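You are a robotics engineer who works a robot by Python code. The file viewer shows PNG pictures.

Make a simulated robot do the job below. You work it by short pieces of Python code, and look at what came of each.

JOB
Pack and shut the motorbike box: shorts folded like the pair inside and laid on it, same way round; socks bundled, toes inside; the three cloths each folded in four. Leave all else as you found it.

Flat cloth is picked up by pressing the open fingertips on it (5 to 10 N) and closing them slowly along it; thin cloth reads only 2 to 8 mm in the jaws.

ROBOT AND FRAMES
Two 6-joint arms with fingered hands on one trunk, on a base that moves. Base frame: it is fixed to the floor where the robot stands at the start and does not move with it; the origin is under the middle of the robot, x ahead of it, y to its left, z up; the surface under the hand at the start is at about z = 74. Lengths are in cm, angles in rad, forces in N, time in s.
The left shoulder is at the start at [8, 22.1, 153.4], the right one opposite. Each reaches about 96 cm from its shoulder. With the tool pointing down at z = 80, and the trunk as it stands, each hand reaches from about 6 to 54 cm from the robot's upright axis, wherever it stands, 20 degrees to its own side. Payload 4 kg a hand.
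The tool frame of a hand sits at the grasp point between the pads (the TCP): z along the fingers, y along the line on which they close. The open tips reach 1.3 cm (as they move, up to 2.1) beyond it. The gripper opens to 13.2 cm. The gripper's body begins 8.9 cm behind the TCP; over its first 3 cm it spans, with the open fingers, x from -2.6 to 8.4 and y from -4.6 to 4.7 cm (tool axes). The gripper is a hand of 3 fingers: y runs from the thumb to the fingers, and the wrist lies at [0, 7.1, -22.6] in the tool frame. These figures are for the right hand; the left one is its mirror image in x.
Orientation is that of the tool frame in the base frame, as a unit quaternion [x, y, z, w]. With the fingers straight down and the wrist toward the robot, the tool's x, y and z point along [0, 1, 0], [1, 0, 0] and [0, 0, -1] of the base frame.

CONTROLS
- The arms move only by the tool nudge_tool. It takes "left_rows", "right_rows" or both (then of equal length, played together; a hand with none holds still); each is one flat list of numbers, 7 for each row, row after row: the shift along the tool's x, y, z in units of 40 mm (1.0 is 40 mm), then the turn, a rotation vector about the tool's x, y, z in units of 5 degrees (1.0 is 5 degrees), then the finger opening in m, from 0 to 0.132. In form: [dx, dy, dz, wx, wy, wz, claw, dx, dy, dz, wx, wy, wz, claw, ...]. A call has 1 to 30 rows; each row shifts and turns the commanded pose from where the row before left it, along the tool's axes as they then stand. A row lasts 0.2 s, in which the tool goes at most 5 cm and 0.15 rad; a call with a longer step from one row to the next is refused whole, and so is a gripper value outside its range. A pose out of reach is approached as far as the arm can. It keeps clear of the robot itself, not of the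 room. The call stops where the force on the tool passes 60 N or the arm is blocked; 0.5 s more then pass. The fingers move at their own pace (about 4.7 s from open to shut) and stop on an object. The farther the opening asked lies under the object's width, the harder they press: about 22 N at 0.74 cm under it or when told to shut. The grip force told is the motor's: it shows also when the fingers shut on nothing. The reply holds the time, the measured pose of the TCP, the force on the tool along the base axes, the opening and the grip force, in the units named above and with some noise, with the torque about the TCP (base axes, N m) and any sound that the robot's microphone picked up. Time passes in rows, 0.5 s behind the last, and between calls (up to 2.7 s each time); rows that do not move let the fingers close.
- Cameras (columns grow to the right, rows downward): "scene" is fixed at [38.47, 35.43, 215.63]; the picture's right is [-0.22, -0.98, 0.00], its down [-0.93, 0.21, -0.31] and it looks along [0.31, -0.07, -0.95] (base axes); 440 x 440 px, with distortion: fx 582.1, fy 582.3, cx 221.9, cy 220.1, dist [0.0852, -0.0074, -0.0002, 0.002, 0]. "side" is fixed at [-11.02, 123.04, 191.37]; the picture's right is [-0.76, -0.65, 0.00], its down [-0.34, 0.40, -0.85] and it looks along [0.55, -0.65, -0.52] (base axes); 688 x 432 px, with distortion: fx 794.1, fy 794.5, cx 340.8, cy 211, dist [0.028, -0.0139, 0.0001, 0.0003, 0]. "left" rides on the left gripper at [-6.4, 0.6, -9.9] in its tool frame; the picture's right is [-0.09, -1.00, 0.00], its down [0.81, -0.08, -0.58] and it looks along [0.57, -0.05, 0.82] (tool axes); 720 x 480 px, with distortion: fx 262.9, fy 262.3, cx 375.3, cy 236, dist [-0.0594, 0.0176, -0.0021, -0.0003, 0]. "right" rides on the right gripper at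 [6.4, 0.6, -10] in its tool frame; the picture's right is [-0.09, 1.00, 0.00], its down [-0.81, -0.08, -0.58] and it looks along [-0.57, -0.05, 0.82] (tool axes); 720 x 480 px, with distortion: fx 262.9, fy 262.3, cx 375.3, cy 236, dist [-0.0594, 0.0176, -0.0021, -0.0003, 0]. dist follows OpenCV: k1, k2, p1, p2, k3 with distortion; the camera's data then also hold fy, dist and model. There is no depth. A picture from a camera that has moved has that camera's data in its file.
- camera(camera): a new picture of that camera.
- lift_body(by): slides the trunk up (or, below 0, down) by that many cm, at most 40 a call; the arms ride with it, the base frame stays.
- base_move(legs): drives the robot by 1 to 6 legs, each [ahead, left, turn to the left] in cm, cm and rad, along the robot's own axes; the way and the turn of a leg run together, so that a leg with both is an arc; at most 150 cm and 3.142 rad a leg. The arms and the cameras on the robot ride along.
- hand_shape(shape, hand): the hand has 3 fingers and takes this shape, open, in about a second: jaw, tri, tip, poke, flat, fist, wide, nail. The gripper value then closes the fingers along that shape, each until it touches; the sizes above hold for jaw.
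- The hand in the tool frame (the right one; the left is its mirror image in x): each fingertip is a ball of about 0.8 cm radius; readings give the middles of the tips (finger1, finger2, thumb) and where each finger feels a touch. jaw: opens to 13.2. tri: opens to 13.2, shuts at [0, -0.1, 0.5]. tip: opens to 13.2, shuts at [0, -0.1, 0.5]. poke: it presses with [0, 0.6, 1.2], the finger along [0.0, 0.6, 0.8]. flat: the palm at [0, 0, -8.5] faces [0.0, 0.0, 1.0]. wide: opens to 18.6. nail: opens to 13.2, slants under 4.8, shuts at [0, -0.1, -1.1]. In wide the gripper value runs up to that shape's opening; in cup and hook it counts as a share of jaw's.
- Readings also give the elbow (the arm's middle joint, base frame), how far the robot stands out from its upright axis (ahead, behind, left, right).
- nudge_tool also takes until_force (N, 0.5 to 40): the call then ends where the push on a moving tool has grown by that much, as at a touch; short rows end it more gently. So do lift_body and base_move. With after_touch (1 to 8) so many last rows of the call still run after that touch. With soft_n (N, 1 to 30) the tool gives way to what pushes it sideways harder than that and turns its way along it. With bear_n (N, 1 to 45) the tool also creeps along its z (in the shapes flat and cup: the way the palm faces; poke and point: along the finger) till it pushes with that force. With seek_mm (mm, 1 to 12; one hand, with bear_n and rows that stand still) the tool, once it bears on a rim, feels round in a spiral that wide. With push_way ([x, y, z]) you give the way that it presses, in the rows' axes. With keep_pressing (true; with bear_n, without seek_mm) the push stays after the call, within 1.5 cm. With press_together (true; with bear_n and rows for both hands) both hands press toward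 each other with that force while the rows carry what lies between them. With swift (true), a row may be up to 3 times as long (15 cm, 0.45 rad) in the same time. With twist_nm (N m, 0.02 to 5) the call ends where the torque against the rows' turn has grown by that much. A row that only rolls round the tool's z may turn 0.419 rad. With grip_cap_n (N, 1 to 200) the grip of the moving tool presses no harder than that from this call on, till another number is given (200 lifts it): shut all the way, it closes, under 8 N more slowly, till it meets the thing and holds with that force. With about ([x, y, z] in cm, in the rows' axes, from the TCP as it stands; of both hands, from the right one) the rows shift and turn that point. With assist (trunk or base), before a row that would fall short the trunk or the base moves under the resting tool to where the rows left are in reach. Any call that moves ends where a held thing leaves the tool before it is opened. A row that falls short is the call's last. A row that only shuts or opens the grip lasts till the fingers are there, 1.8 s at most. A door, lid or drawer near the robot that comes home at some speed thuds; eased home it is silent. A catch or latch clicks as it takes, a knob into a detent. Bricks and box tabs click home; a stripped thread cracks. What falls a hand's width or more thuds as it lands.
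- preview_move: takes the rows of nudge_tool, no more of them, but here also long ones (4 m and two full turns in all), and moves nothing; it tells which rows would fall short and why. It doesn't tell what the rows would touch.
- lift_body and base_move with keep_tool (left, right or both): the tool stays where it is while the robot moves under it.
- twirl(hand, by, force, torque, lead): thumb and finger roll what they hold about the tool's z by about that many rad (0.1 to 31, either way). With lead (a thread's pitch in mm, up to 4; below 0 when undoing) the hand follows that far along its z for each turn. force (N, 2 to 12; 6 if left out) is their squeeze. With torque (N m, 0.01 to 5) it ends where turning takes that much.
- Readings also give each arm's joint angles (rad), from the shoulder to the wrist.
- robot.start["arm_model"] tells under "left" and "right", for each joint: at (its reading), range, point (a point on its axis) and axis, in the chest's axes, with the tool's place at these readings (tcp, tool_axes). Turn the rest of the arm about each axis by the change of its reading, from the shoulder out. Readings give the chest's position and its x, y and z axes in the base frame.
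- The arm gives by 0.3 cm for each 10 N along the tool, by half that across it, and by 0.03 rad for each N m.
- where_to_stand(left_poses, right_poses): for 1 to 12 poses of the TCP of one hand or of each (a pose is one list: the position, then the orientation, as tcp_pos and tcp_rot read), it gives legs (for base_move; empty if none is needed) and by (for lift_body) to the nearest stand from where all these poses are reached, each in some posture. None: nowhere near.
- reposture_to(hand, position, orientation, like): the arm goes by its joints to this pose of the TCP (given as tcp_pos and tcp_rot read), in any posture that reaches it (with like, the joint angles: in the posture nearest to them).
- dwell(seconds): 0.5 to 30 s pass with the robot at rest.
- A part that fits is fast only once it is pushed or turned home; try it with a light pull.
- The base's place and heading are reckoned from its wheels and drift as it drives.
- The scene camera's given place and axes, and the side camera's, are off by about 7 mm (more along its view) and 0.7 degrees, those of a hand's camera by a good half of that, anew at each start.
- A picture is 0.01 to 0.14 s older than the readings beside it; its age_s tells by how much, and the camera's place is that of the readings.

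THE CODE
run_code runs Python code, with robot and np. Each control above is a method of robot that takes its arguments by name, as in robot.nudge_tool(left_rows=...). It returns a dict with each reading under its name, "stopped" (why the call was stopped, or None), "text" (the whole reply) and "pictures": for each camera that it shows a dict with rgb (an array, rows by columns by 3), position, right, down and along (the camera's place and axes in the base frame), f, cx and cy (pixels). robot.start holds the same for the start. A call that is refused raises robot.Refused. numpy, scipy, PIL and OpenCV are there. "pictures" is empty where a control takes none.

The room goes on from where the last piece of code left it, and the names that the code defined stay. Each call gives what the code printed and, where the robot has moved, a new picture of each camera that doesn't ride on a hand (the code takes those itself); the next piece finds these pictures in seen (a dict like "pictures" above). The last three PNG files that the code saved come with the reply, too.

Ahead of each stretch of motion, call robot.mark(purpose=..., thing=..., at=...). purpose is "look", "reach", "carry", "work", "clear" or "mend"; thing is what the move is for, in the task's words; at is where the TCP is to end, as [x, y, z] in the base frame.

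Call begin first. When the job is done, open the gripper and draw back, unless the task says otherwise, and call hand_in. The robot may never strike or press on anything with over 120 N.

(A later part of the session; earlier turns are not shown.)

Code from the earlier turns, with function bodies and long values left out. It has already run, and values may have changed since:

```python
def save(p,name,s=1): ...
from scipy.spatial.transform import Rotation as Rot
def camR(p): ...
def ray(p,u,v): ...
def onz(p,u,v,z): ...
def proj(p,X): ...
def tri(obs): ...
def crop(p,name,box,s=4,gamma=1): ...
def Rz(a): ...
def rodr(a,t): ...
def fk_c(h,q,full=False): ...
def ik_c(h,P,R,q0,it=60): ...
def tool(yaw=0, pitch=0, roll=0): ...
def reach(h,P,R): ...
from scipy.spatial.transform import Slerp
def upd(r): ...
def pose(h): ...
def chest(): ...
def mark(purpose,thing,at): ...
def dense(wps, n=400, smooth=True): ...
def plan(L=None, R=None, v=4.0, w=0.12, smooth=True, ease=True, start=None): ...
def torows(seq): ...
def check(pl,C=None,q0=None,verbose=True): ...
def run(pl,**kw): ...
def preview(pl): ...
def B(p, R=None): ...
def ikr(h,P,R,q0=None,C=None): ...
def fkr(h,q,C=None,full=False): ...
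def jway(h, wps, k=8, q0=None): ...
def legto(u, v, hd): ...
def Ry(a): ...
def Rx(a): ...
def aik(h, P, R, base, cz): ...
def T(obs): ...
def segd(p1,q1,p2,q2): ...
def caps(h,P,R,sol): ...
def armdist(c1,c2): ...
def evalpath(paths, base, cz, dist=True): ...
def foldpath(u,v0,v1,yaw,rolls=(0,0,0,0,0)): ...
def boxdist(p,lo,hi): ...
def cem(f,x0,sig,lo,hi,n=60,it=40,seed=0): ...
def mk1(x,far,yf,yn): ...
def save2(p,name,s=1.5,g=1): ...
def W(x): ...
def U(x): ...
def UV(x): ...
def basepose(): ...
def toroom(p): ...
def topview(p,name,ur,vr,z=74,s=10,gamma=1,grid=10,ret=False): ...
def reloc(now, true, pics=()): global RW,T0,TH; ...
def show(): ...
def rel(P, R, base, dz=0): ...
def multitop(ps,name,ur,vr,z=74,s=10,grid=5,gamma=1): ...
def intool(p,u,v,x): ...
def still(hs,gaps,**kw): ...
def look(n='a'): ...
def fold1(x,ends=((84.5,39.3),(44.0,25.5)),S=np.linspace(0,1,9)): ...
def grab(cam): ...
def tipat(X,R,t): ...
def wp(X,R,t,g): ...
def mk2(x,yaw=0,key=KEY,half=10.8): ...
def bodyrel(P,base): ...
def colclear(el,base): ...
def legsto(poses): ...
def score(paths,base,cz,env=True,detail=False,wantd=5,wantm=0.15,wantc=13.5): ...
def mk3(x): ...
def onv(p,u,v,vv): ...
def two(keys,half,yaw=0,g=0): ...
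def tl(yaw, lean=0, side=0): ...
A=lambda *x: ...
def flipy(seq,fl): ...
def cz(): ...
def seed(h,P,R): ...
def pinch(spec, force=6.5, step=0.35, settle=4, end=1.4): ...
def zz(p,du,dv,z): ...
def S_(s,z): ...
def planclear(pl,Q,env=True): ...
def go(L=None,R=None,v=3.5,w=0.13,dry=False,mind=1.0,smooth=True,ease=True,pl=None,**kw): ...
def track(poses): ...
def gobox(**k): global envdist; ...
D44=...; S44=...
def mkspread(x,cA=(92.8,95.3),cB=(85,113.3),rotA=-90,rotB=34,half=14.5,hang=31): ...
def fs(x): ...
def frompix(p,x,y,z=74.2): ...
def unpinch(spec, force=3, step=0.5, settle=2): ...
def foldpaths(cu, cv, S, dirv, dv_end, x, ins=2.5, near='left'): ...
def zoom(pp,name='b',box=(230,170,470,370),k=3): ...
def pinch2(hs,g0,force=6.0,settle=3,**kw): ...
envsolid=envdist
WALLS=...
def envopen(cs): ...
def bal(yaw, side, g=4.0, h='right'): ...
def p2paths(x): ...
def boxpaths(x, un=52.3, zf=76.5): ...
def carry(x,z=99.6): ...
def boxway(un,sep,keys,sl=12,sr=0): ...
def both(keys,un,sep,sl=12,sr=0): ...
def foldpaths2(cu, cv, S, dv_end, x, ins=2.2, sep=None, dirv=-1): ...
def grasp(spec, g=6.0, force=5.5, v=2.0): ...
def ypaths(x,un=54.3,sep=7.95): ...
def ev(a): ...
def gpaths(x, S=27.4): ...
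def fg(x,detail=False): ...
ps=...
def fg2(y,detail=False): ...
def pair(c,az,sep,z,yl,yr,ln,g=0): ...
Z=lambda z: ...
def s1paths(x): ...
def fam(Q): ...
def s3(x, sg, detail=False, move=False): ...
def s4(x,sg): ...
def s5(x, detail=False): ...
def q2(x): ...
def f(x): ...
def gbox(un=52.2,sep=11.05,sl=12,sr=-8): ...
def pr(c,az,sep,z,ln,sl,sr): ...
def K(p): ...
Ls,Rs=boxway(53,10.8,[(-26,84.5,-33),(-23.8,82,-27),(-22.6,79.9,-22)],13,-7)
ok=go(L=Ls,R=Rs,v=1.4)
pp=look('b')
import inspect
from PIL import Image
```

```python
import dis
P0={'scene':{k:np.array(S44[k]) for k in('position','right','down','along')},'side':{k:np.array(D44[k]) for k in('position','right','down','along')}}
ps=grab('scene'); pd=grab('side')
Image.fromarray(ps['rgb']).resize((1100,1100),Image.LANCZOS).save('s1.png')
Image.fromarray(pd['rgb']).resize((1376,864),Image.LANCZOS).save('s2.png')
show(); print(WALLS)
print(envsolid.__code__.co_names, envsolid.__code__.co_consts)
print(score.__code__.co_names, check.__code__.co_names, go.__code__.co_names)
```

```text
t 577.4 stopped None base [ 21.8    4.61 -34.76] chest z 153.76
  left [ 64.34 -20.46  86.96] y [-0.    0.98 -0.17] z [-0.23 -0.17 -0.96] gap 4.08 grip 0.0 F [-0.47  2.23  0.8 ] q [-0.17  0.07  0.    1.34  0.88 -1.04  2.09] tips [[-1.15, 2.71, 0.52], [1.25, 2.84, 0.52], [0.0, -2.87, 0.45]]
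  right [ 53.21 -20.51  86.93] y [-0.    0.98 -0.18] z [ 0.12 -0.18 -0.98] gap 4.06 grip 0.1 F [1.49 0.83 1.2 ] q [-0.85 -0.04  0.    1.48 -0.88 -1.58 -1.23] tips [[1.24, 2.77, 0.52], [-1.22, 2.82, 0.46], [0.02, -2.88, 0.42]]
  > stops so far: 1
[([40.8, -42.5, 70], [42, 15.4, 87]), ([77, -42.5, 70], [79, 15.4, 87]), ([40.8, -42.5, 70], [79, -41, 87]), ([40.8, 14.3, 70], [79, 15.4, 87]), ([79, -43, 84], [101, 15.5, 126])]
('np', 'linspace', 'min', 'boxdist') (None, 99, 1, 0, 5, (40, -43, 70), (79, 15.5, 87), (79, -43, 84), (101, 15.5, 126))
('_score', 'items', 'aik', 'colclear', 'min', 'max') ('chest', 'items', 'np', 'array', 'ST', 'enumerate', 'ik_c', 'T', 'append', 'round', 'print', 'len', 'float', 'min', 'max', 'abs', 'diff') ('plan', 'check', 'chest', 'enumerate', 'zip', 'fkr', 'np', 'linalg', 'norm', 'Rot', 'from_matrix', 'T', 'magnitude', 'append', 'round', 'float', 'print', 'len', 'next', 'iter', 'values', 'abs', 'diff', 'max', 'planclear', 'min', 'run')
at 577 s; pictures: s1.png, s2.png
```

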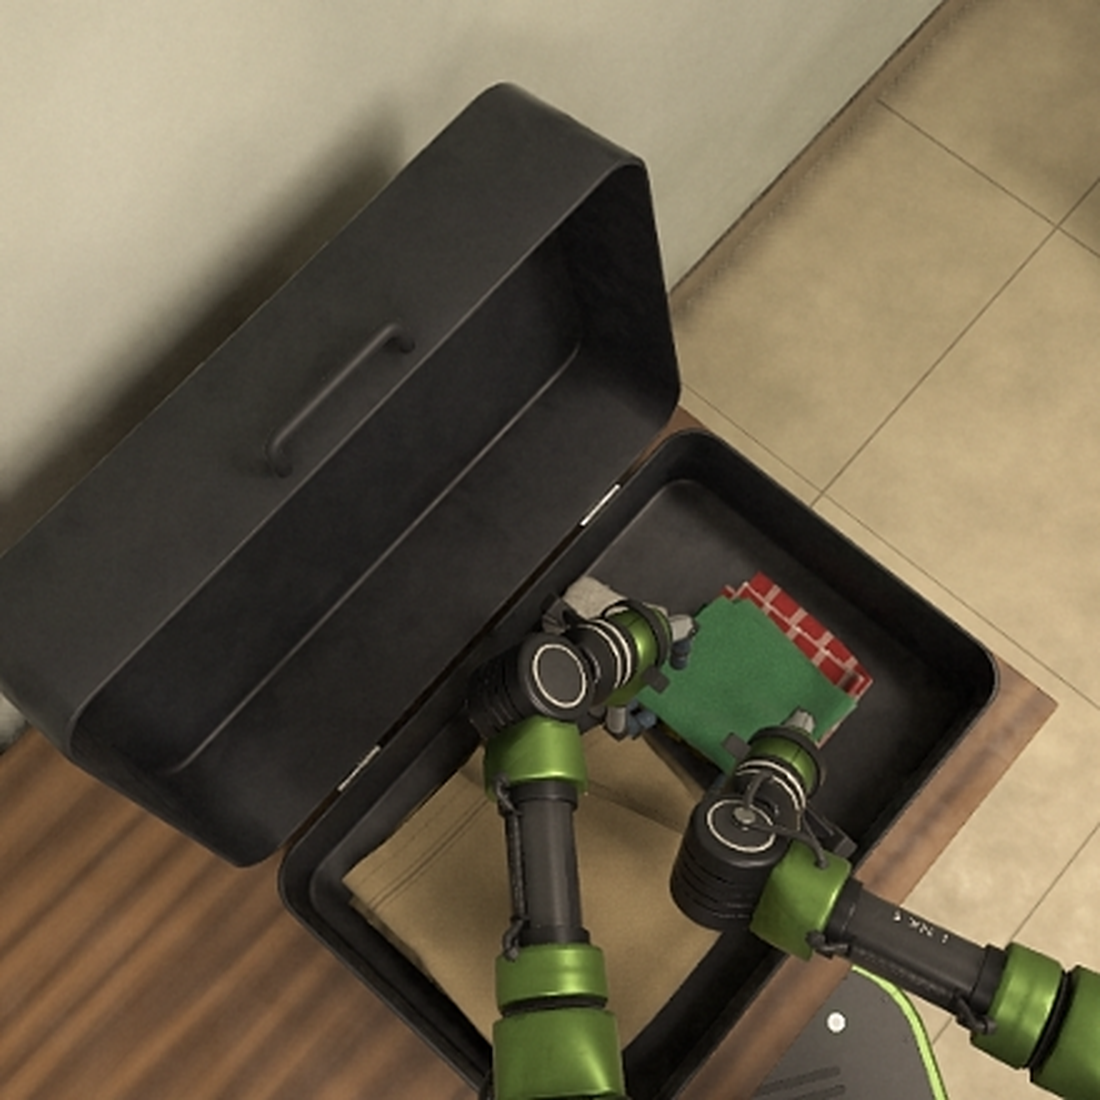

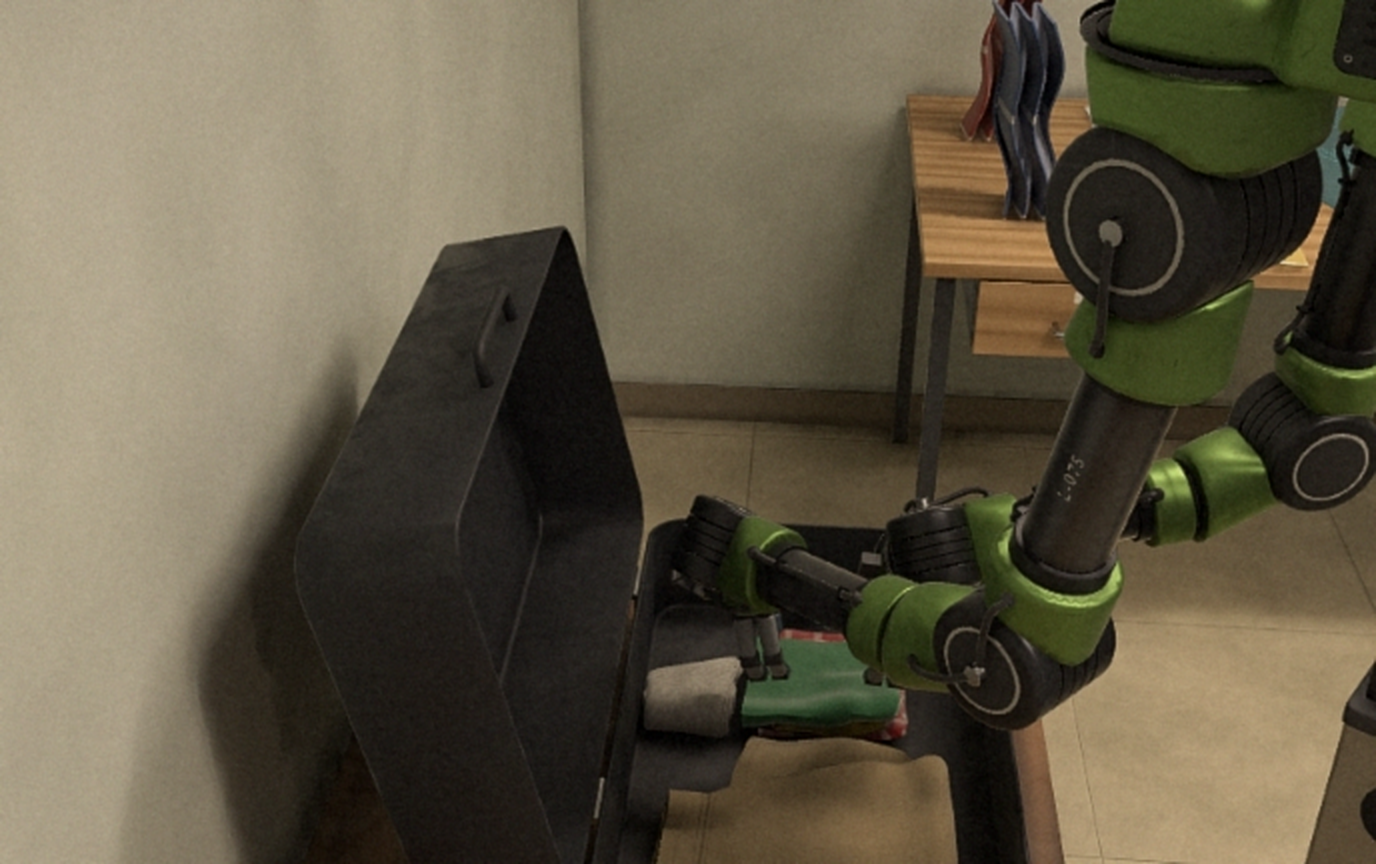

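```python
def avg(cam,n=6):
    ps=[grab(cam) for _ in range(n)]
    p=dict(ps[0]); p['rgb']=np.mean([q['rgb'].astype(float) for q in ps],0).astype(np.uint8); return p
SL=avg('scene'); DL=avg('side')
def gz(p,name,box,k,g=0.6):
    im=np.clip(255*(p['rgb'][box[1]:box[3],box[0]:box[2]]/255.)**g*1.3,0,255).astype(np.uint8)
    Image.fromarray(im).resize((im.shape[1]*k,im.shape[0]*k),Image.BICUBIC).save(name+'.png')
gz(SL,'z1',(90,110,190,210),10); gz(DL,'z2',(205,110,305,210),10)
```

```text
at 577 s; pictures: z1.png, z2.png
```

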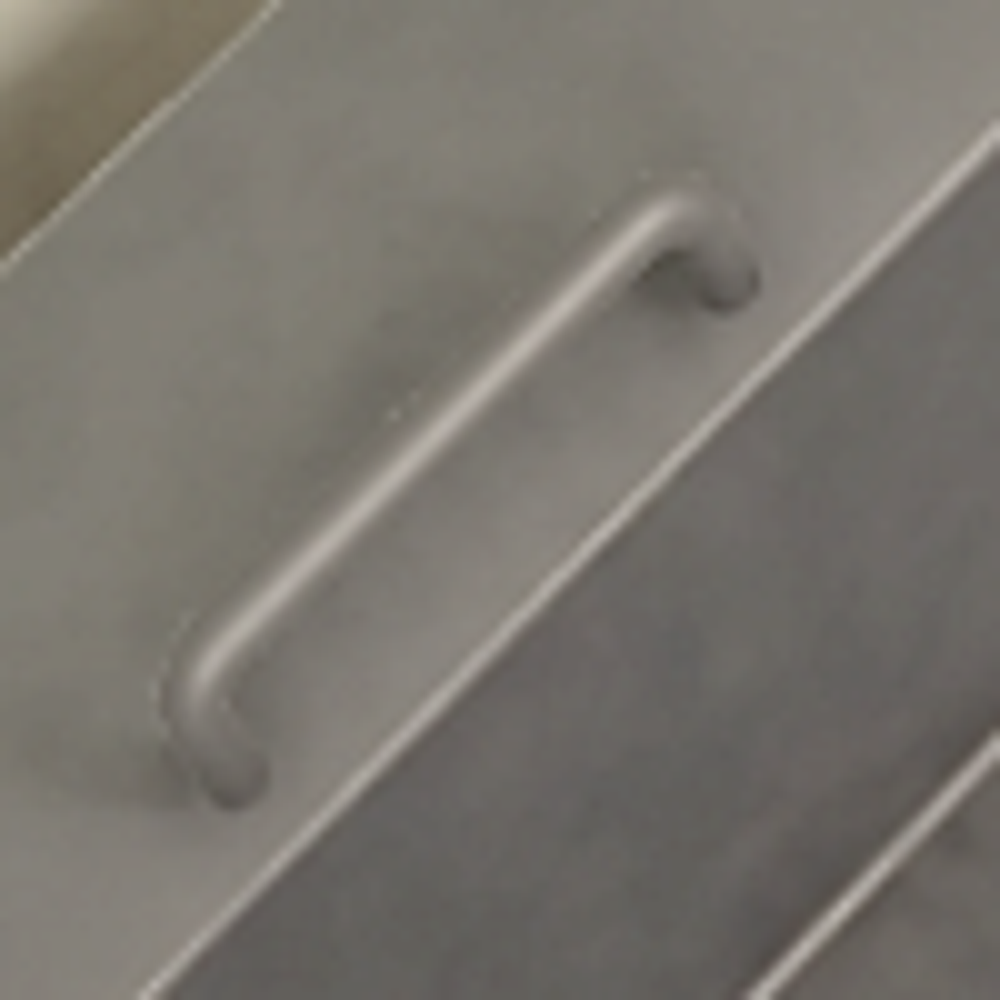

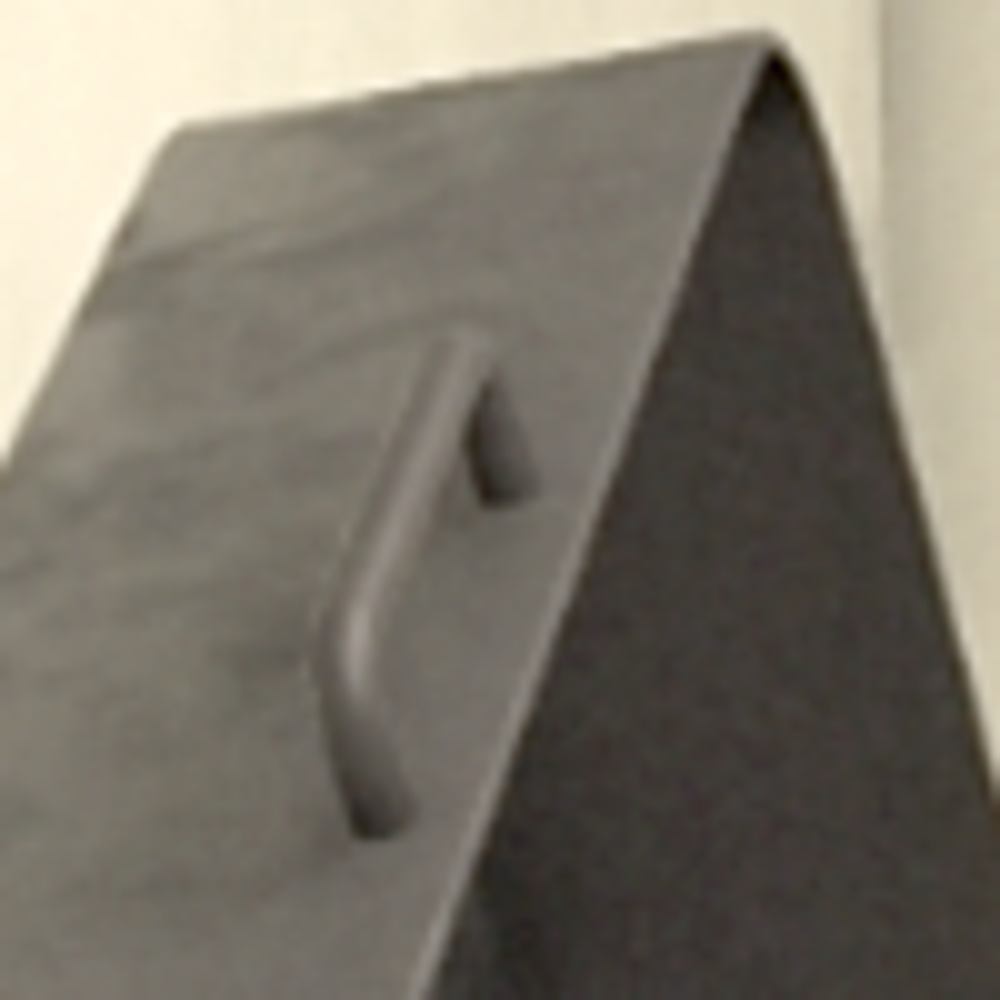

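```python
def zs(x,y): return (90+x/10-0.5,110+y/10-0.5)
def zd(x,y): return (205+x/10-0.5,110+y/10-0.5)
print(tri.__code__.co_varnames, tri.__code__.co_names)
def tri2(a,b):
    try: return tri([(SL,*a),(DL,*b)])
    except Exception as e: return tri([(SL,a),(DL,b)])
for n,a,b in [('footR',zs(730,285),zd(505,488)),('footL',zs(237,780),zd(383,818)),('barR',zs(683,195),zd(465,335)),('barL',zs(180,690),zd(340,660)),
              ('hingeR',(601/2.5-.5,505/2.5-.5),(639/2-.5,577/2-.5)),('hingeL',(360/2.5-.5,767/2.5-.5),(599/2-.5,798/2-.5))]:
    print(n,tri2(a,b))
gz(SL,'z1',(0,20,300,380),3); gz(DL,'z2',(130,100,400,432),3)
```

```text
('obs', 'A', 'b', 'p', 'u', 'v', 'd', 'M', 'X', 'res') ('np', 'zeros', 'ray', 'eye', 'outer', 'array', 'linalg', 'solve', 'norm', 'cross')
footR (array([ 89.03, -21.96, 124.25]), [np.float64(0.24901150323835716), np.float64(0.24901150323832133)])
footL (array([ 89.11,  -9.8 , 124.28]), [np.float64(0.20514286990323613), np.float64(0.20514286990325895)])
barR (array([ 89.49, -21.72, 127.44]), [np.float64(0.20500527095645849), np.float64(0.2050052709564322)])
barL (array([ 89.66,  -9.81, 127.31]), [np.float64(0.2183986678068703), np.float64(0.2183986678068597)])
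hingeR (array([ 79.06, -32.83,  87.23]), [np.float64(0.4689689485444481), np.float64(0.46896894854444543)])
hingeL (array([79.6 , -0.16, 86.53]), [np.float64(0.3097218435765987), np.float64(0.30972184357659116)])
at 577 s; pictures: z1.png, z2.png
```

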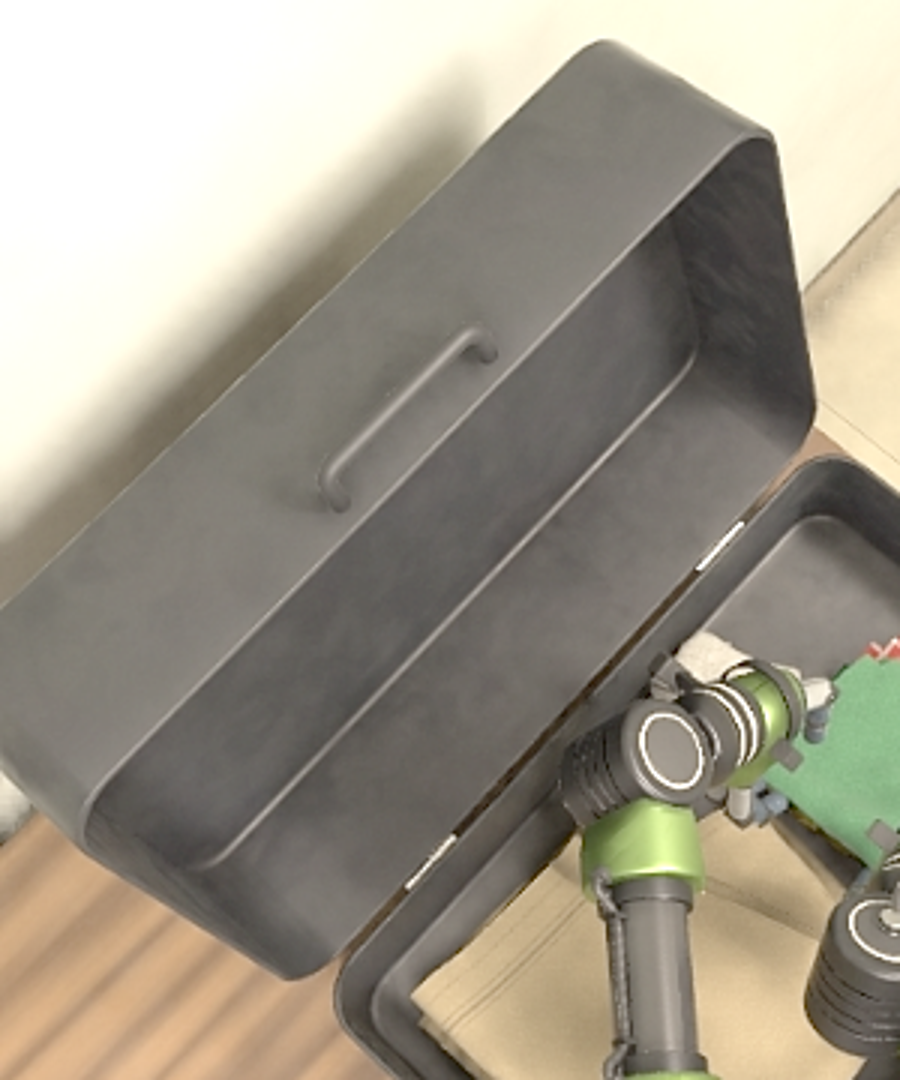

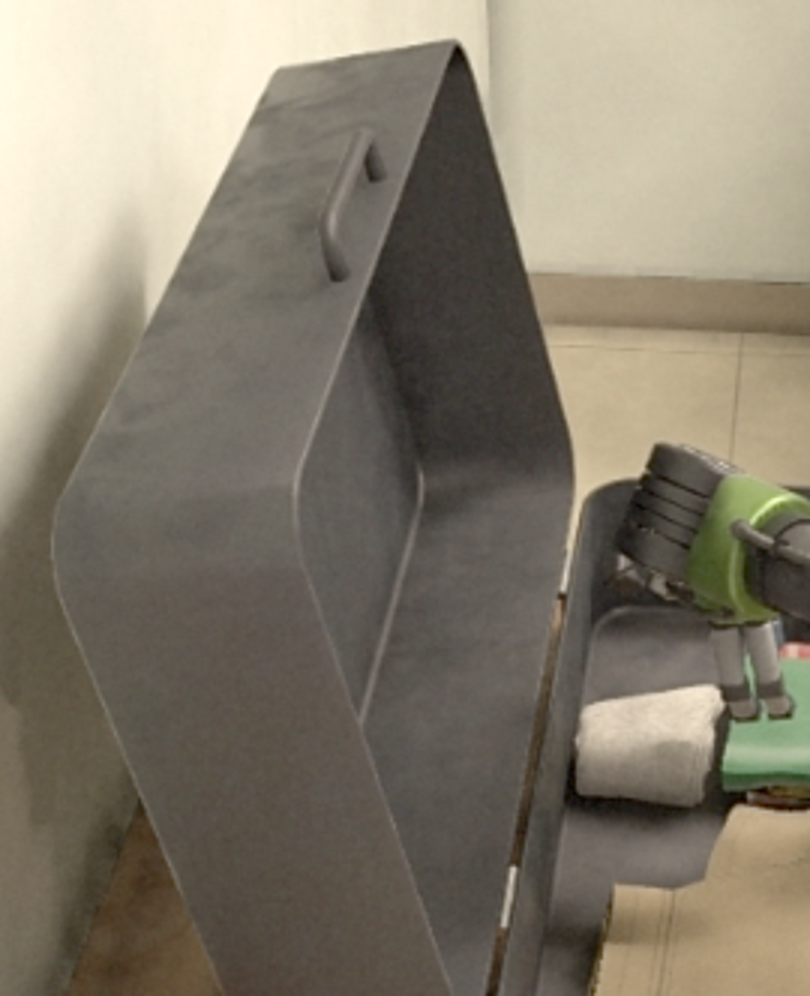

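```python
HNG=np.array([79.2,87.0]); HV=-13.4
def Rv(p): return Rot.from_rotvec([0,-np.radians(p),0]).as_matrix()
def barat(th,r=41.6):
    a=np.radians(th); return np.array([HNG[0]-r*np.cos(a),HV,HNG[1]+r*np.sin(a)])
TH0=104.3; TH1=3.2
def lidpath(yaw,side,p0,p1,n=11):
    out=[]
    for s in np.linspace(0,1,n):
        R=Rv(p0+(p1-p0)*s)@tl(yaw,0,side)
        out.append((barat(TH0+(TH1-TH0)*s)+R[:,2]*0.3,R))
    return out
print(np.round(Rv(45)@tl(0,0,0),2))
np.set_printoptions(precision=2,suppress=True,linewidth=160)
b0=basepose(); print(b0,cz())
b0=np.array(b0,float)
for yaw in (0,180):
  for side in (-15,0,15):
    for p0,p1 in ((10,90),(30,90),(45,90),(60,90),(30,70),(45,70),(60,70)):
        d=score({'right':lidpath(yaw,side,p0,p1)},b0,cz(),env=False,detail=True)
        print(yaw,side,p0,p1,np.round([d[0],d[1],d[5]],2))
```

```text
[[ 0.    0.71  0.71]
 [ 1.    0.    0.  ]
 [ 0.    0.71 -0.71]]
[ 21.8    4.61 -34.76] 153.76
0 -15 10 90 [112.41  -9.    21.16]
0 -15 30 90 [67.84 -0.42 20.29]
0 -15 45 90 [48.89 -0.3  20.71]
0 -15 60 90 [27.57 -0.3  20.66]
0 -15 30 70 [70.28 -0.52 21.16]
0 -15 45 70 [48.93 -0.34 20.36]
0 -15 60 70 [24.21 -0.13 20.47]
0 0 10 90 [115.23  -9.    20.9 ]
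0 0 30 90 [70.17 -0.47 19.56]
0 0 45 90 [52.23 -0.47 19.58]
0 0 60 90 [30.99 -0.47 20.23]
0 0 30 70 [67.92 -0.52 20.11]
0 0 45 70 [47.43 -0.33 19.79]
0 0 60 70 [23.33 -0.11 19.45]
0 15 10 90 [103.05  -9.     5.68]
0 15 30 90 [58.16 -0.4   5.68]
0 15 45 90 [40.59 -0.22  5.68]
0 15 60 90 [19.86  0.01  5.39]
0 15 30 70 [65.26 -0.49 14.73]
0 15 45 70 [45.59 -0.32 14.73]
0 15 60 70 [22.28 -0.1  14.73]
180 -15 10 90 [60.14 -0.29  4.36]
180 -15 30 90 [78.25 -0.29  3.82]
180 -15 45 90 [25.46 -0.29  3.52]
180 -15 60 90 [15.78 -0.29  3.69]
180 -15 30 70 [82.71 -0.33  2.93]
180 -15 45 70 [29.73 -0.33  3.87]
180 -15 60 70 [16.27 -0.33  4.63]
180 0 10 90 [47.49 -0.47 19.71]
180 0 30 90 [40.58 -0.47 19.41]
180 0 45 90 [33.49 -0.47 19.86]
180 0 60 90 [22.71 -0.47 19.46]
180 0 30 70 [48.3  -0.68 19.42]
180 0 45 70 [43.12 -0.68 19.45]
180 0 60 70 [32.49 -0.68 19.78]
180 15 10 90 [41.28 -0.3  16.22]
180 15 30 90 [29.26 -0.3  16.22]
180 15 45 90 [21.33 -0.3  16.22]
180 15 60 90 [20.67 -0.3  16.22]
180 15 30 70 [34.7  -0.41 20.24]
180 15 45 70 [24.42 -0.41 20.64]
180 15 60 70 [24.74 -0.41 20.37]
at 577 s; pictures: none, as the robot has not moved
```

```python
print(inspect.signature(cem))
for yaw in (0,180):
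    d=score({'right':lidpath(yaw,0,60,80)},b0,cz(),env=False,detail=True)
    print(np.array(d[4]['right']))
print([ (j['range']) for j in robot.start['arm_model']['right']['joints']] if 'joints' in robot.start['arm_model']['right'] else robot.start['arm_model']['right'])
```

```text
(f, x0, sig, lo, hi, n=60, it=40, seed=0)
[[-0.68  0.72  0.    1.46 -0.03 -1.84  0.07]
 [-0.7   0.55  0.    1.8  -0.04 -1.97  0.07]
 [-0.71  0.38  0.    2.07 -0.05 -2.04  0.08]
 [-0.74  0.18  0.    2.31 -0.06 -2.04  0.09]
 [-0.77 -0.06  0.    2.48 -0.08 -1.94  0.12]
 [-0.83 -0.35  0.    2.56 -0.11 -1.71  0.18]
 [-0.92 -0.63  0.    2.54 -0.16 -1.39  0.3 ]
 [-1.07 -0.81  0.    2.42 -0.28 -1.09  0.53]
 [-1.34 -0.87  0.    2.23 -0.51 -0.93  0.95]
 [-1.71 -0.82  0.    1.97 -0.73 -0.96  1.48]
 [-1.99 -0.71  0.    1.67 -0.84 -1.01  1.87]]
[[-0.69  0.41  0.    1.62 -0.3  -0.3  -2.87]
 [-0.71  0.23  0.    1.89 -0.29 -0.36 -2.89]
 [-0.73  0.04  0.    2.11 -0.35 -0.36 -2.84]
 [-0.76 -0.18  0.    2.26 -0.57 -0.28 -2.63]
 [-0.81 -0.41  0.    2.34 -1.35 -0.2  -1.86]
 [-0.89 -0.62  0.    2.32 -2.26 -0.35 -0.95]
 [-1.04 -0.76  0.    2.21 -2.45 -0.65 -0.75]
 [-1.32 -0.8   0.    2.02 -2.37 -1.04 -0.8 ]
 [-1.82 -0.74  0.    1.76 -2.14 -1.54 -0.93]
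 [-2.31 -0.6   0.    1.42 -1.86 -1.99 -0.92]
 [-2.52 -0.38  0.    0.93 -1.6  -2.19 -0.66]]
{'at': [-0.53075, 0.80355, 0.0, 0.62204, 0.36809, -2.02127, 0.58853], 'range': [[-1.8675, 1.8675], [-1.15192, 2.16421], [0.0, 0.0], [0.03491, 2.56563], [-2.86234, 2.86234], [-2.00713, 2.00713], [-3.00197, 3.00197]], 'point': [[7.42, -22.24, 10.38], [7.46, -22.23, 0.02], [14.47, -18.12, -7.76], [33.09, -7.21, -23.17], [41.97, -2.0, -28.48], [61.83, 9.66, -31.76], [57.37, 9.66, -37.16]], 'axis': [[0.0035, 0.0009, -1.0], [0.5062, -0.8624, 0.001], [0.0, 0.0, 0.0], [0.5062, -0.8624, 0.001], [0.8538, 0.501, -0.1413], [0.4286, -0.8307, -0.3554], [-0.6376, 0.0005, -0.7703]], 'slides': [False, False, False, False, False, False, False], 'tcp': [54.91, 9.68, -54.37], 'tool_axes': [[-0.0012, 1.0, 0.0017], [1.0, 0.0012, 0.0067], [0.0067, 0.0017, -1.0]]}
at 577 s; pictures: none, as the robot has not moved
```

```python
import time
def lidpath2(yaw,side,p0,pm,p1,n=9):
    out=[]
    for s in np.linspace(0,1,n):
        p=p0*(1-s)*(1-2*s)+4*pm*s*(1-s)+p1*s*(2*s-1)
        R=Rv(p)@tl(yaw,0,side)
        out.append((barat(TH0+(TH1-TH0)*s)+R[:,2]*0.3,R))
    return out
res={}
for h,yaw,bx in (('right',0,b0),('right',180,b0),('left',0,np.array([15,-35,10.])),('left',180,np.array([15,-35,10.]))):
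    def fL(x):
        base=x[:3]; 
        c=score({h:lidpath2(yaw,x[4],x[5],(x[5]+x[6])/2,x[6])},base,x[3],env=False,wantm=0.2)
        if not np.isscalar(c): c=c[0]
        slip=101-(x[6]-x[5])
        return c+0.01*np.hypot(*(base[:2]-b0[:2]))+0.005*abs(base[2]-b0[2])+0.005*abs(x[3]-153.8)+0.02*slip+0.01*abs(x[4])
    t=time.time()
    r_=cem(fL,np.r_[bx,148,0,45,85],np.array([6,10,20,8,10,15,10]),np.array([-5,-60,-70,120,-20,0,55]),np.array([27,30,70,158.5,20,75,110]),n=50,it=25)
    res[h,yaw]=r_; print(h,yaw,r_,time.time()-t)
```

```text
right 0 (np.float64(1.0499216831435025), array([ 16.2 ,   1.57, -39.84, 155.4 ,   1.17,  56.05, 110.  ])) 2.2440717220306396
right 180 (np.float64(1.1914319965289126), array([ 18.82,  23.09, -67.42, 138.82,   0.72,  40.98, 104.04])) 2.2332494258880615
left 0 (np.float64(1.374899191970107), array([  0.46,  -9.65,  -0.74, 153.87,  -1.89,  55.09, 110.  ])) 2.1447560787200928
left 180 (np.float64(0.8126905644054703), array([  7.28,  -5.3 ,   3.57, 137.46,   9.11,  10.85,  98.8 ])) 2.118192195892334
at 577 s; pictures: none, as the robot has not moved
```

```python
for h,yaw,bx,sd in (('left',180,np.array([7,-5,3.]),0),('left',180,np.array([2,3,-25.]),1),('right',180,np.array([15,15,-55.]),0),('right',180,np.array([5,0,-35.]),1)):
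    def fL(x):
        base=x[:3]; 
        c=score({h:lidpath2(yaw,x[4],x[5],(x[5]+x[6])/2,x[6])},base,x[3],env=False,wantm=0.25)
        if not np.isscalar(c): c=c[0]
        slip=101-(x[6]-x[5])
        return c+0.01*np.hypot(*(base[:2]-b0[:2]))+0.005*abs(base[2]-b0[2])+0.005*abs(x[3]-153.8)+0.012*abs(slip)+0.015*abs(x[4])
    r_=cem(fL,np.r_[bx,142,0,10,85],np.array([5,6,12,6,6,8,10]),np.array([-8,-60,-70,120,-15,-5,65]),np.array([27,30,70,158.5,15,22,100]),n=70,it=40,seed=sd)
    x=r_[1]; d=score({h:lidpath2(yaw,x[4],x[5],(x[5]+x[6])/2,x[6])},x[:3],x[3],env=False,detail=True)
    print(h,yaw,r_,np.round([d[1],d[5]],2)); print(np.array(d[4][h])[::2])
```

```text
left 180 (np.float64(0.7511307702749622), array([  2.63,   2.36, -24.87, 146.66,   8.32,  -2.47,  69.51])) [ 0.25 20.37]
[[ 0.01  1.34  0.    0.57 -0.16 -1.27 -2.66]
 [-0.2   0.71  0.    1.85 -0.41 -1.65 -2.71]
 [-0.6   0.18  0.    2.32 -0.88 -1.44 -2.51]
 [-1.08 -0.22  0.    2.08 -1.55 -1.4  -1.77]
 [-1.3  -0.09  0.    1.21 -1.86 -1.76 -1.1 ]]
left 180 (np.float64(0.5602031897190936), array([  6.84,   9.46, -23.23, 131.79,  14.39,   0.44,  99.82])) [ 0.25 19.98]
[[-0.12  1.55  0.    0.55 -0.16 -1.38 -2.56]
 [-0.4   0.96  0.    1.85 -0.55 -1.7  -2.71]
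 [-0.87  0.43  0.    2.31 -1.12 -1.37 -2.62]
 [-1.26 -0.04  0.    2.07 -1.93 -1.28 -1.88]
 [-1.32  0.01  0.    1.2  -2.43 -1.76 -1.3 ]]
right 180 (np.float64(0.9148603122670107), array([ 25.56,  29.93, -60.53, 152.15,   0.02,  16.93,  74.47])) [ 0.25 13.85]
[[-0.68  1.23  0.    0.56  0.41 -0.87  2.66]
 [-0.52  0.56  0.    1.78  0.54 -1.2   2.74]
 [-0.22  0.02  0.    2.17  1.03 -1.04  2.37]
 [ 0.17 -0.29  0.    1.88  1.75 -1.23  1.53]
 [ 0.37 -0.02  0.    0.84  1.98 -1.76  0.84]]
right 180 (np.float64(0.9229936399690863), array([  6.37, -17.04,  -8.14, 151.69,  -0.08,  15.36,  73.67])) [ 0.25 19.15]
[[-0.52  1.24  0.    0.55 -0.4  -0.91 -2.66]
 [-0.69  0.58  0.    1.78 -0.55 -1.25 -2.74]
 [-1.    0.04  0.    2.18 -1.02 -1.09 -2.39]
 [-1.4  -0.28  0.    1.9  -1.72 -1.25 -1.57]
 [-1.6  -0.02  0.    0.89 -1.96 -1.75 -0.88]]
at 577 s; pictures: none, as the robot has not moved
```

```python
h='right'
for czf in (153.8,146,138):
    def fL(x):
        c=score({h:lidpath2(180,x[3],x[4],x[6],x[5])},x[:3],czf,env=False,wantm=0.25)
        if not np.isscalar(c): c=c[0]
        return c+0.01*np.hypot(*(x[:2]-b0[:2]))+0.004*abs(x[2]-b0[2])+0.02*abs(x[4]+11)+0.008*abs(x[5]-90)+0.012*abs(x[3])+0.01*abs(x[6]-(x[4]+x[5])/2)
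    r_=cem(fL,np.r_[6,-17,-8,0,10,78,44],np.array([4,5,10,5,6,8,8]),np.array([-8,-60,-70,-12,-11,60,10]),np.array([27,30,70,12,25,100,80]),n=70,it=40,seed=1)
    x=r_[1]; d=score({h:lidpath2(180,x[3],x[4],x[6],x[5])},x[:3],czf,env=False,detail=True)
    print(czf,r_,np.round([d[1],d[5]],2)); print(np.array(d[4][h])[::2])
```

```text
153.8 (np.float64(0.9708038224422437), array([  7.15, -18.37,  -2.87,  -3.39,   7.15,  69.59,  38.74])) [ 0.25 19.2 ]
[[-0.42  1.23  0.    0.56 -0.27 -1.01 -2.7 ]
 [-0.6   0.55  0.    1.82 -0.45 -1.35 -2.73]
 [-0.94 -0.    0.    2.21 -0.93 -1.15 -2.39]
 [-1.38 -0.31  0.    1.91 -1.64 -1.28 -1.56]
 [-1.61 -0.03  0.    0.87 -1.87 -1.76 -0.84]]
146 (np.float64(0.9565143801505532), array([  7.32, -20.  ,  -5.01,  -8.96,   8.22,  82.53,  45.36])) [ 0.25 20.38]
[[-0.46  1.34  0.    0.55 -0.18 -1.06 -2.71]
 [-0.64  0.67  0.    1.86 -0.39 -1.4  -2.75]
 [-0.98  0.08  0.    2.31 -0.88 -1.12 -2.48]
 [-1.42 -0.32  0.    2.03 -1.78 -1.18 -1.56]
 [-1.6  -0.1   0.    1.05 -2.14 -1.75 -0.92]]
138 (np.float64(0.9646280990548161), array([  8.83, -26.7 ,   1.11,  -9.86,   6.83,  89.26,  47.9 ])) [ 0.25 19.62]
[[-0.44  1.45  0.    0.56 -0.22 -1.21 -2.64]
 [-0.67  0.83  0.    1.84 -0.5  -1.55 -2.74]
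 [-1.07  0.28  0.    2.31 -1.02 -1.29 -2.57]
 [-1.48 -0.16  0.    2.08 -1.82 -1.27 -1.78]
 [-1.61 -0.06  0.    1.2  -2.24 -1.76 -1.16]]
at 577 s; pictures: none, as the robot has not moved
```

```python
BL=np.array([8.0,-18.8,-3.0])
for du,dv,dh in ((0,0,0),(3,0,0),(-2,0,0),(0,3,0),(0,-3,0),(0,0,4),(0,0,-4)):
    d=score({'right':lidpath2(180,-3,8,39,70)},BL+[du,dv,dh],153.8,env=False,detail=True); print(du,dv,dh,np.round([d[1],d[5]],2))
def bodyp(p,R,base):
    Rz_=Rot.from_euler('z',base[2],degrees=True).as_matrix()
    return np.r_[base[:2],0]+Rz_@np.array(p,float), Rz_@R
RC=bodyp((44,-5,113),Rv(28)@tl(178,0,-3),b0)
for yw in (90,110,125):
  for p in ((14,38,100),(16,38,96)):
    LP=bodyp(p,tl(yw,0,0),b0)
    d=score({'left':[LP],'right':[RC]},b0,cz(),detail=True); print(yw,p,np.round([d[1],d[2],d[3],d[5]],2),d[4]['left'][0],d[4]['right'][0])
print(track([BL]))
```

```text
0 0 0 [ 0.22 18.78]
3 0 0 [ 0.11 18.28]
-2 0 0 [-0.04 19.03]
0 3 0 [ 0.21 20.13]
0 -3 0 [ 0.19 17.84]
0 0 4 [ 0.18 18.99]
0 0 -4 [ 0.08 18.57]
90 (14, 38, 100) [-0.49 16.28 15.99 15.57] [ 1.3  -0.38  0.    2.22  0.29 -2.5   0.44] [-0.69 -0.28  0.    2.36 -0.71 -1.1  -2.42]
90 (16, 38, 96) [-0.36 16.96 12.27 14.85] [ 1.22 -0.38  0.    2.1   0.32 -2.37  0.5 ] [-0.69 -0.28  0.    2.36 -0.71 -1.1  -2.42]
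110 (14, 38, 100) [-0.39 15.02 15.99 16.38] [ 1.4  -0.41  0.    2.24  0.49 -2.4   0.79] [-0.69 -0.28  0.    2.36 -0.71 -1.1  -2.42]
110 (16, 38, 96) [-0.25 15.66 12.27 15.45] [ 1.32 -0.41  0.    2.12  0.49 -2.26  0.82] [-0.69 -0.28  0.    2.36 -0.71 -1.1  -2.42]
125 (14, 38, 100) [-0.28 13.69 15.99 17.01] [ 1.47 -0.44  0.    2.26  0.6  -2.29  1.01] [-0.69 -0.28  0.    2.36 -0.71 -1.1  -2.42]
125 (16, 38, 96) [-0.14 14.37 12.27 15.89] [ 1.38 -0.44  0.    2.14  0.59 -2.14  1.02] [-0.69 -0.28  0.    2.36 -0.71 -1.1  -2.42]
left [(64, -20, 4.4), (63, -19, 5.4), (62, -19, 6.5), (61, -19, 7.7), (60, -18, 8.9), (59, -18, 10.2), (58, -18, 11.6), (57, -18, 12.2)]
right [(52, -21, 6.9), (52, -21, 6.1), (51, -21, 5.4), (50, -22, 4.7), (50, -22, 4.1), (49, -23, 3.5), (48, -23, 2.9), (48, -24, 2.3)]
base u max 19.4
([[-5.554356252073316, -26.960836882966237, 0.5543610286686309]], np.float64(2.341026446413985))
at 577 s; pictures: none, as the robot has not moved
```

```python
for yw,pt,rl in ((110,20,15),(110,30,15),(120,30,10)):
  for p in ((16,37,99),(18,37,98)):
    LP=bodyp(p,tool(yw,pt,rl),b0)
    d=score({'left':[LP],'right':[RC]},b0,cz(),detail=True); print(yw,pt,rl,p,np.round([d[1],d[2],d[3],d[5]],2),d[4]['left'][0])
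LP=bodyp((16,37,99),tool(115,30,12),b0)
Lw=[(A(63.5,-17.5,93),tl(90,-10,11),4),(A(61,-8,100),tl(88,-6,6),4),(A(58,9,101),Rot.from_matrix([tl(88,-6,6),LP[1]]).mean([0.4,0.6]).as_matrix(),4),(LP[0],LP[1],4)]
Rw=[(A(52,-22.5,93),tl(90,-10,-7),4),(A(52,-24,100),tl(100,-12,-3),4),(A(53,-24.5,107),Rot.from_matrix([tl(100,-12,-3),RC[1]]).mean([0.45,0.55]).as_matrix(),3.8),(RC[0],RC[1],3.6)]
print(LP[0],RC[0])
go(L=Lw,R=Rw,dry=True)
```

```text
110 20 15 (16, 37, 99) [-0.14  6.22 13.84 18.65] [ 1.69 -0.62  0.    2.29  0.52 -2.15  0.22]
110 20 15 (18, 37, 98) [-0.05  7.28 12.35 18.16] [ 1.56 -0.62  0.    2.26  0.56 -2.06  0.33]
110 30 15 (16, 37, 99) [-0.26  6.51 13.85 18.65] [ 1.89 -0.58  0.    2.21  0.56 -2.27 -0.02]
110 30 15 (18, 37, 98) [-0.17  6.56 12.37 18.65] [ 1.77 -0.59  0.    2.19  0.61 -2.17  0.07]
120 30 10 (16, 37, 99) [-0.33  8.13 13.95 18.65] [ 1.91 -0.53  0.    2.17  0.71 -2.34  0.25]
120 30 10 (18, 37, 98) [-0.23  7.96 12.46 18.65] [ 1.81 -0.55  0.    2.15  0.75 -2.24  0.32]
[56.04 25.88 99.  ] [ 55.1  -24.59 113.  ]
17 rows {'left': (array([ 1.87, -0.53,  0.  ,  2.21,  0.64, -2.01,  0.11]), 0.33), 'right': (array([-0.71, -0.28,  0.  ,  2.35, -0.72, -1.11, -2.4 ]), 0.12)}
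(box, column, lowest) {'left': (3.5, 0.0, 87.0), 'right': (7.5, 19.0, 86.9)} arm-arm start 1.6 min after 2.2
NOT RUN, short: [('left', 14, 0.8, 0.03), ('left', 15, 4.6, 0.2), ('left', 16, 7.4, 0.32), ('left', 17, 7.7, 0.32)]
at 577 s; pictures: none, as the robot has not moved
```

```python
def fP(x):
    LP=bodyp(x[:3],tool(*x[3:]),b0)
    c=score({'left':[LP],'right':[RC]},b0,cz(),wantm=0.3)
    c=c if np.isscalar(c) else c[0]
    after=bodyp(x[:3],np.eye(3),BL)[0]
    clear=max(40.8-after[0],after[1]-15.5)
    return c+0.3*max(0,16-clear)+0.01*np.linalg.norm(LP[0]-pose('left')[0])+0.3*Rot.from_matrix(LP[1]@pose('left')[1].T).magnitude()
r_=cem(fP,np.array([18,45,97,125,0,10.]),np.array([5,5,3,15,10,10]),np.array([5,25,96,60,-40,-40]),np.array([35,60,108,170,40,40]),n=60,it=30)
x=r_[1]; print(r_); LP=bodyp(x[:3],tool(*x[3:]),b0)
d=score({'left':[LP],'right':[RC]},b0,cz(),detail=True); print(np.round([d[1],d[2],d[3],d[5]],2),d[4]['left'][0],LP[0],bodyp(x[:3],np.eye(3),BL)[0])
```

```text
(np.float64(2.5140690063238638), array([ 35.  ,  52.21,  96.06, 142.72,   4.5 ,   3.32]))
[ 0.21 22.25  7.02 18.65] [ 1.03  0.01  0.    1.74  0.74 -1.71  1.55] [80.32 27.54 96.06] [45.68 31.51 96.06]
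at 577 s; pictures: none, as the robot has not moved
```

```python
def fP(x):
    LP=bodyp(x[:3],tool(*x[3:]),b0)
    c=score({'left':[LP],'right':[RC]},b0,cz(),wantm=0.15)
    c=c if np.isscalar(c) else c[0]
    after=bodyp(x[:3],np.eye(3),BL)[0]
    clear=max(40.8-after[0],after[1]-15.5)
    return c+0.3*max(0,15-clear)+0.03*np.linalg.norm(LP[0]-pose('left')[0])+0.3*Rot.from_matrix(LP[1]@pose('left')[1].T).magnitude()
r_=cem(fP,np.array([18,45,97,135,-10,10.]),np.array([5,5,3,15,10,10]),np.array([5,25,97,60,-40,-40]),np.array([28,60,108,180,40,40]),n=60,it=30)
x=r_[1]; print(r_); LP=bodyp(x[:3],tool(*x[3:]),b0)
d=score({'left':[LP],'right':[RC]},b0,cz(),detail=True); print(np.round([d[1],d[2],d[3],d[5]],2),d[4]['left'][0],LP[0],bodyp(x[:3],np.eye(3),BL)[0])
def mixR(a,b,s): return Slerp([0,1],Rot.from_matrix([a,b]))(s).as_matrix()
R1=tl(90,-10,11)
Lw=[(A(63.5,-17.5,93),R1,4),(A(61,-8,98.5),mixR(R1,LP[1],0.3),4),(0.5*(A(60,-8,99)+LP[0])+Z(0.5),mixR(R1,LP[1],0.7),4),(LP[0],LP[1],4)]
go(L=Lw,R=Rw,dry=True)
```

```text
(np.float64(1.4069312492270558), array([ 16.16,  28.15,  97.03, 140.41,   3.16,   2.88]))
[ 0.2   5.41  8.92 13.67] [ 1.38 -0.81  0.    2.34  0.66 -1.8   1.11] [51.13 18.52 97.03] [25.62  8.46 97.03]
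15 rows {'left': (array([ 1.43, -0.8 ,  0.  ,  2.33,  0.65, -1.84,  1.07]), 0.34), 'right': (array([-0.71, -0.28,  0.  ,  2.35, -0.72, -1.11, -2.4 ]), 0.12)}
(box, column, lowest) {'left': (3.5, 0.0, 87.0), 'right': (7.5, 19.0, 86.9)} arm-arm start 1.6 min after 2.2
at 577 s; pictures: none, as the robot has not moved
```

```python
pl=plan(L=Lw,R=Rw,v=3.5,w=0.13)
print(type(pl),pl.keys(),len(pl['left']))
for i in range(0,len(pl['left']),2):
    d=score({'left':[pl['left'][i][:2]],'right':[pl['right'][i][:2]]},b0,cz(),detail=True); print(i,pl['left'][i][0],np.round([d[1],d[2],d[3],d[5]],2))
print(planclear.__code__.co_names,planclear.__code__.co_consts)
LPa=bodyp(x[:3],tool(*x[3:]),BL)
for q in lidpath2(180,-3,8,39,70):
    d=score({'left':[LPa],'right':[q]},BL,cz(),detail=True,env=False); print(np.round([d[1],d[2],d[5]],2),end=' ')
```

```text
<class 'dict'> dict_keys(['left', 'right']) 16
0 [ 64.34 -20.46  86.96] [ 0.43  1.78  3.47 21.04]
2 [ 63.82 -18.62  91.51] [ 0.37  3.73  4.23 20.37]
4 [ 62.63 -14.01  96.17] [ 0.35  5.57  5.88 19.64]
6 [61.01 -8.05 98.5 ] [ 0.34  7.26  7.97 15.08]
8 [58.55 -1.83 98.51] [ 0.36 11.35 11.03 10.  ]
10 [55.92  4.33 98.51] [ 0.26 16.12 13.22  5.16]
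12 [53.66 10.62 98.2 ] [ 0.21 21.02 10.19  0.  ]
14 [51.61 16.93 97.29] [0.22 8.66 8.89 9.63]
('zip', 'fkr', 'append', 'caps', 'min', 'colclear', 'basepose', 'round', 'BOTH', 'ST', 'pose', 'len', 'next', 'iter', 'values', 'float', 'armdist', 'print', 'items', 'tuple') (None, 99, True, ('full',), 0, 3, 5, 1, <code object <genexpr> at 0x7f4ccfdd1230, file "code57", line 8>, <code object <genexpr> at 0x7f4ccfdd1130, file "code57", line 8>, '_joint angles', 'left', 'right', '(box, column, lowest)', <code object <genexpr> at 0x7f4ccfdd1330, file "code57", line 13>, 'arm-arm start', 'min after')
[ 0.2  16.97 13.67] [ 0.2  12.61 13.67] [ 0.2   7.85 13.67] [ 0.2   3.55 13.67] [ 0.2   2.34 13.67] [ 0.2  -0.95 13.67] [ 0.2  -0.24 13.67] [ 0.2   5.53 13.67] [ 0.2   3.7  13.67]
at 577 s; pictures: none, as the robot has not moved
```

```python
LC=bodyp((40,20,99),tl(135,-6,4),b0)
print(LC[0])
Lw=[(A(63.8,-17.5,93),R1,4),(A(64.5,-10,98),mixR(R1,LC[1],0.55),4),(LC[0],LC[1],4)]
Rw=[(A(52,-22.5,93.5),tl(92,-10,-7),4),(A(52.5,-24,104),mixR(tl(92,-10,-7),RC[1],0.45),3.8),(RC[0],RC[1],3.6)]
go(L=Lw,R=Rw,dry=True)
LK=bodyp((28,52,96),tl(150,0,0),BL); print(LK[0])
for q in lidpath2(180,-3,8,39,70):
    d=score({'left':[LK],'right':[q]},BL,cz(),detail=True,env=False); print(np.round([d[1],d[2],d[5]],2),end=' ')
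print(d[4]['left'])
```

```text
[66.07 -1.77 99.  ]
11 rows {'left': (array([ 0.22, -0.29,  0.  ,  2.09,  0.7 , -1.4 ,  2.18]), 0.14), 'right': (array([-0.71, -0.28,  0.  ,  2.35, -0.72, -1.11, -2.4 ]), 0.14)}
(box, column, lowest) {'left': (3.5, 13.5, 87.0), 'right': (7.5, 19.0, 86.9)} arm-arm start 1.6 min after 2.3
[38.68 31.66 96.  ]
[ 0.21 26.05 21.96] [ 0.21 24.86 21.96] [ 0.21 22.84 21.96] [ 0.21 18.96 21.96] [ 0.21 12.46 21.27] [ 0.21  7.87 21.15] [ 0.21  6.46 21.96] [ 0.21 10.48 21.96] [ 0.21 18.58 18.8 ] [array([ 1.17, -0.05,  0.  ,  1.81,  0.71, -1.8 ,  1.61])]
at 577 s; pictures: none, as the robot has not moved
```

```python
mark('clear','the three cloths in the motorbike box',RC[0])
ok=go(L=Lw,R=Rw); show()
print(track([BL]))
pL1=grab('left'); pR1=grab('right')
Image.fromarray(pL1['rgb']).save('a.png'); Image.fromarray(pR1['rgb']).save('b.png')
```

```text
11 rows {'left': (array([ 0.22, -0.29,  0.  ,  2.09,  0.7 , -1.4 ,  2.18]), 0.14), 'right': (array([-0.71, -0.28,  0.  ,  2.35, -0.72, -1.11, -2.4 ]), 0.14)}
(box, column, lowest) {'left': (3.5, 13.5, 87.0), 'right': (7.5, 19.0, 86.9)} arm-arm start 1.6 min after 2.3
t 580.2 stopped None base [ 21.8    4.61 -34.76] chest z 153.76
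  left [66.02 -1.81 99.07] y [-0.17  0.98 -0.1 ] z [-0.05 -0.11 -0.99] gap 4.08 grip 0.0 F [ 0.29 -0.12 -0.3 ] q [ 0.21 -0.29  0.    2.09  0.7  -1.39  2.18] tips [[-1.15, 2.71, 0.52], [1.25, 2.84, 0.52], [0.0, -2.87, 0.45]]
  right [ 55.2  -24.67 113.04] y [-0.71  0.53 -0.47] z [ 0.42 -0.22 -0.88] gap 3.65 grip 0.1 F [2.   1.58 1.9 ] q [-0.7  -0.28  0.    2.35 -0.72 -1.1  -2.4 ] tips [[1.13, 2.54, 0.46], [-1.28, 2.65, 0.49], [0.0, -2.68, 0.36]]
  > stops so far: 1
left [(64, -1, 5.9), (62, -1, 8.3), (60, 0, 10.7), (58, 0, 13.2), (55, 0, 15.7), (53, 0, 14.5), (51, -1, 13.2), (49, -1, 12.2)]
right [(55, -25, 21.6), (54, -25, 22.1), (54, -25, 22.6), (53, -25, 23.0), (53, -25, 23.5), (53, -26, 23.9), (52, -26, 24.3), (52, -26, 24.6)]
base u max 19.4
([[-5.554356252073316, -26.960836882966237, 0.5543610286686309]], np.float64(5.943598656921836))
at 580 s; pictures: scene, side, a.png, b.png
```

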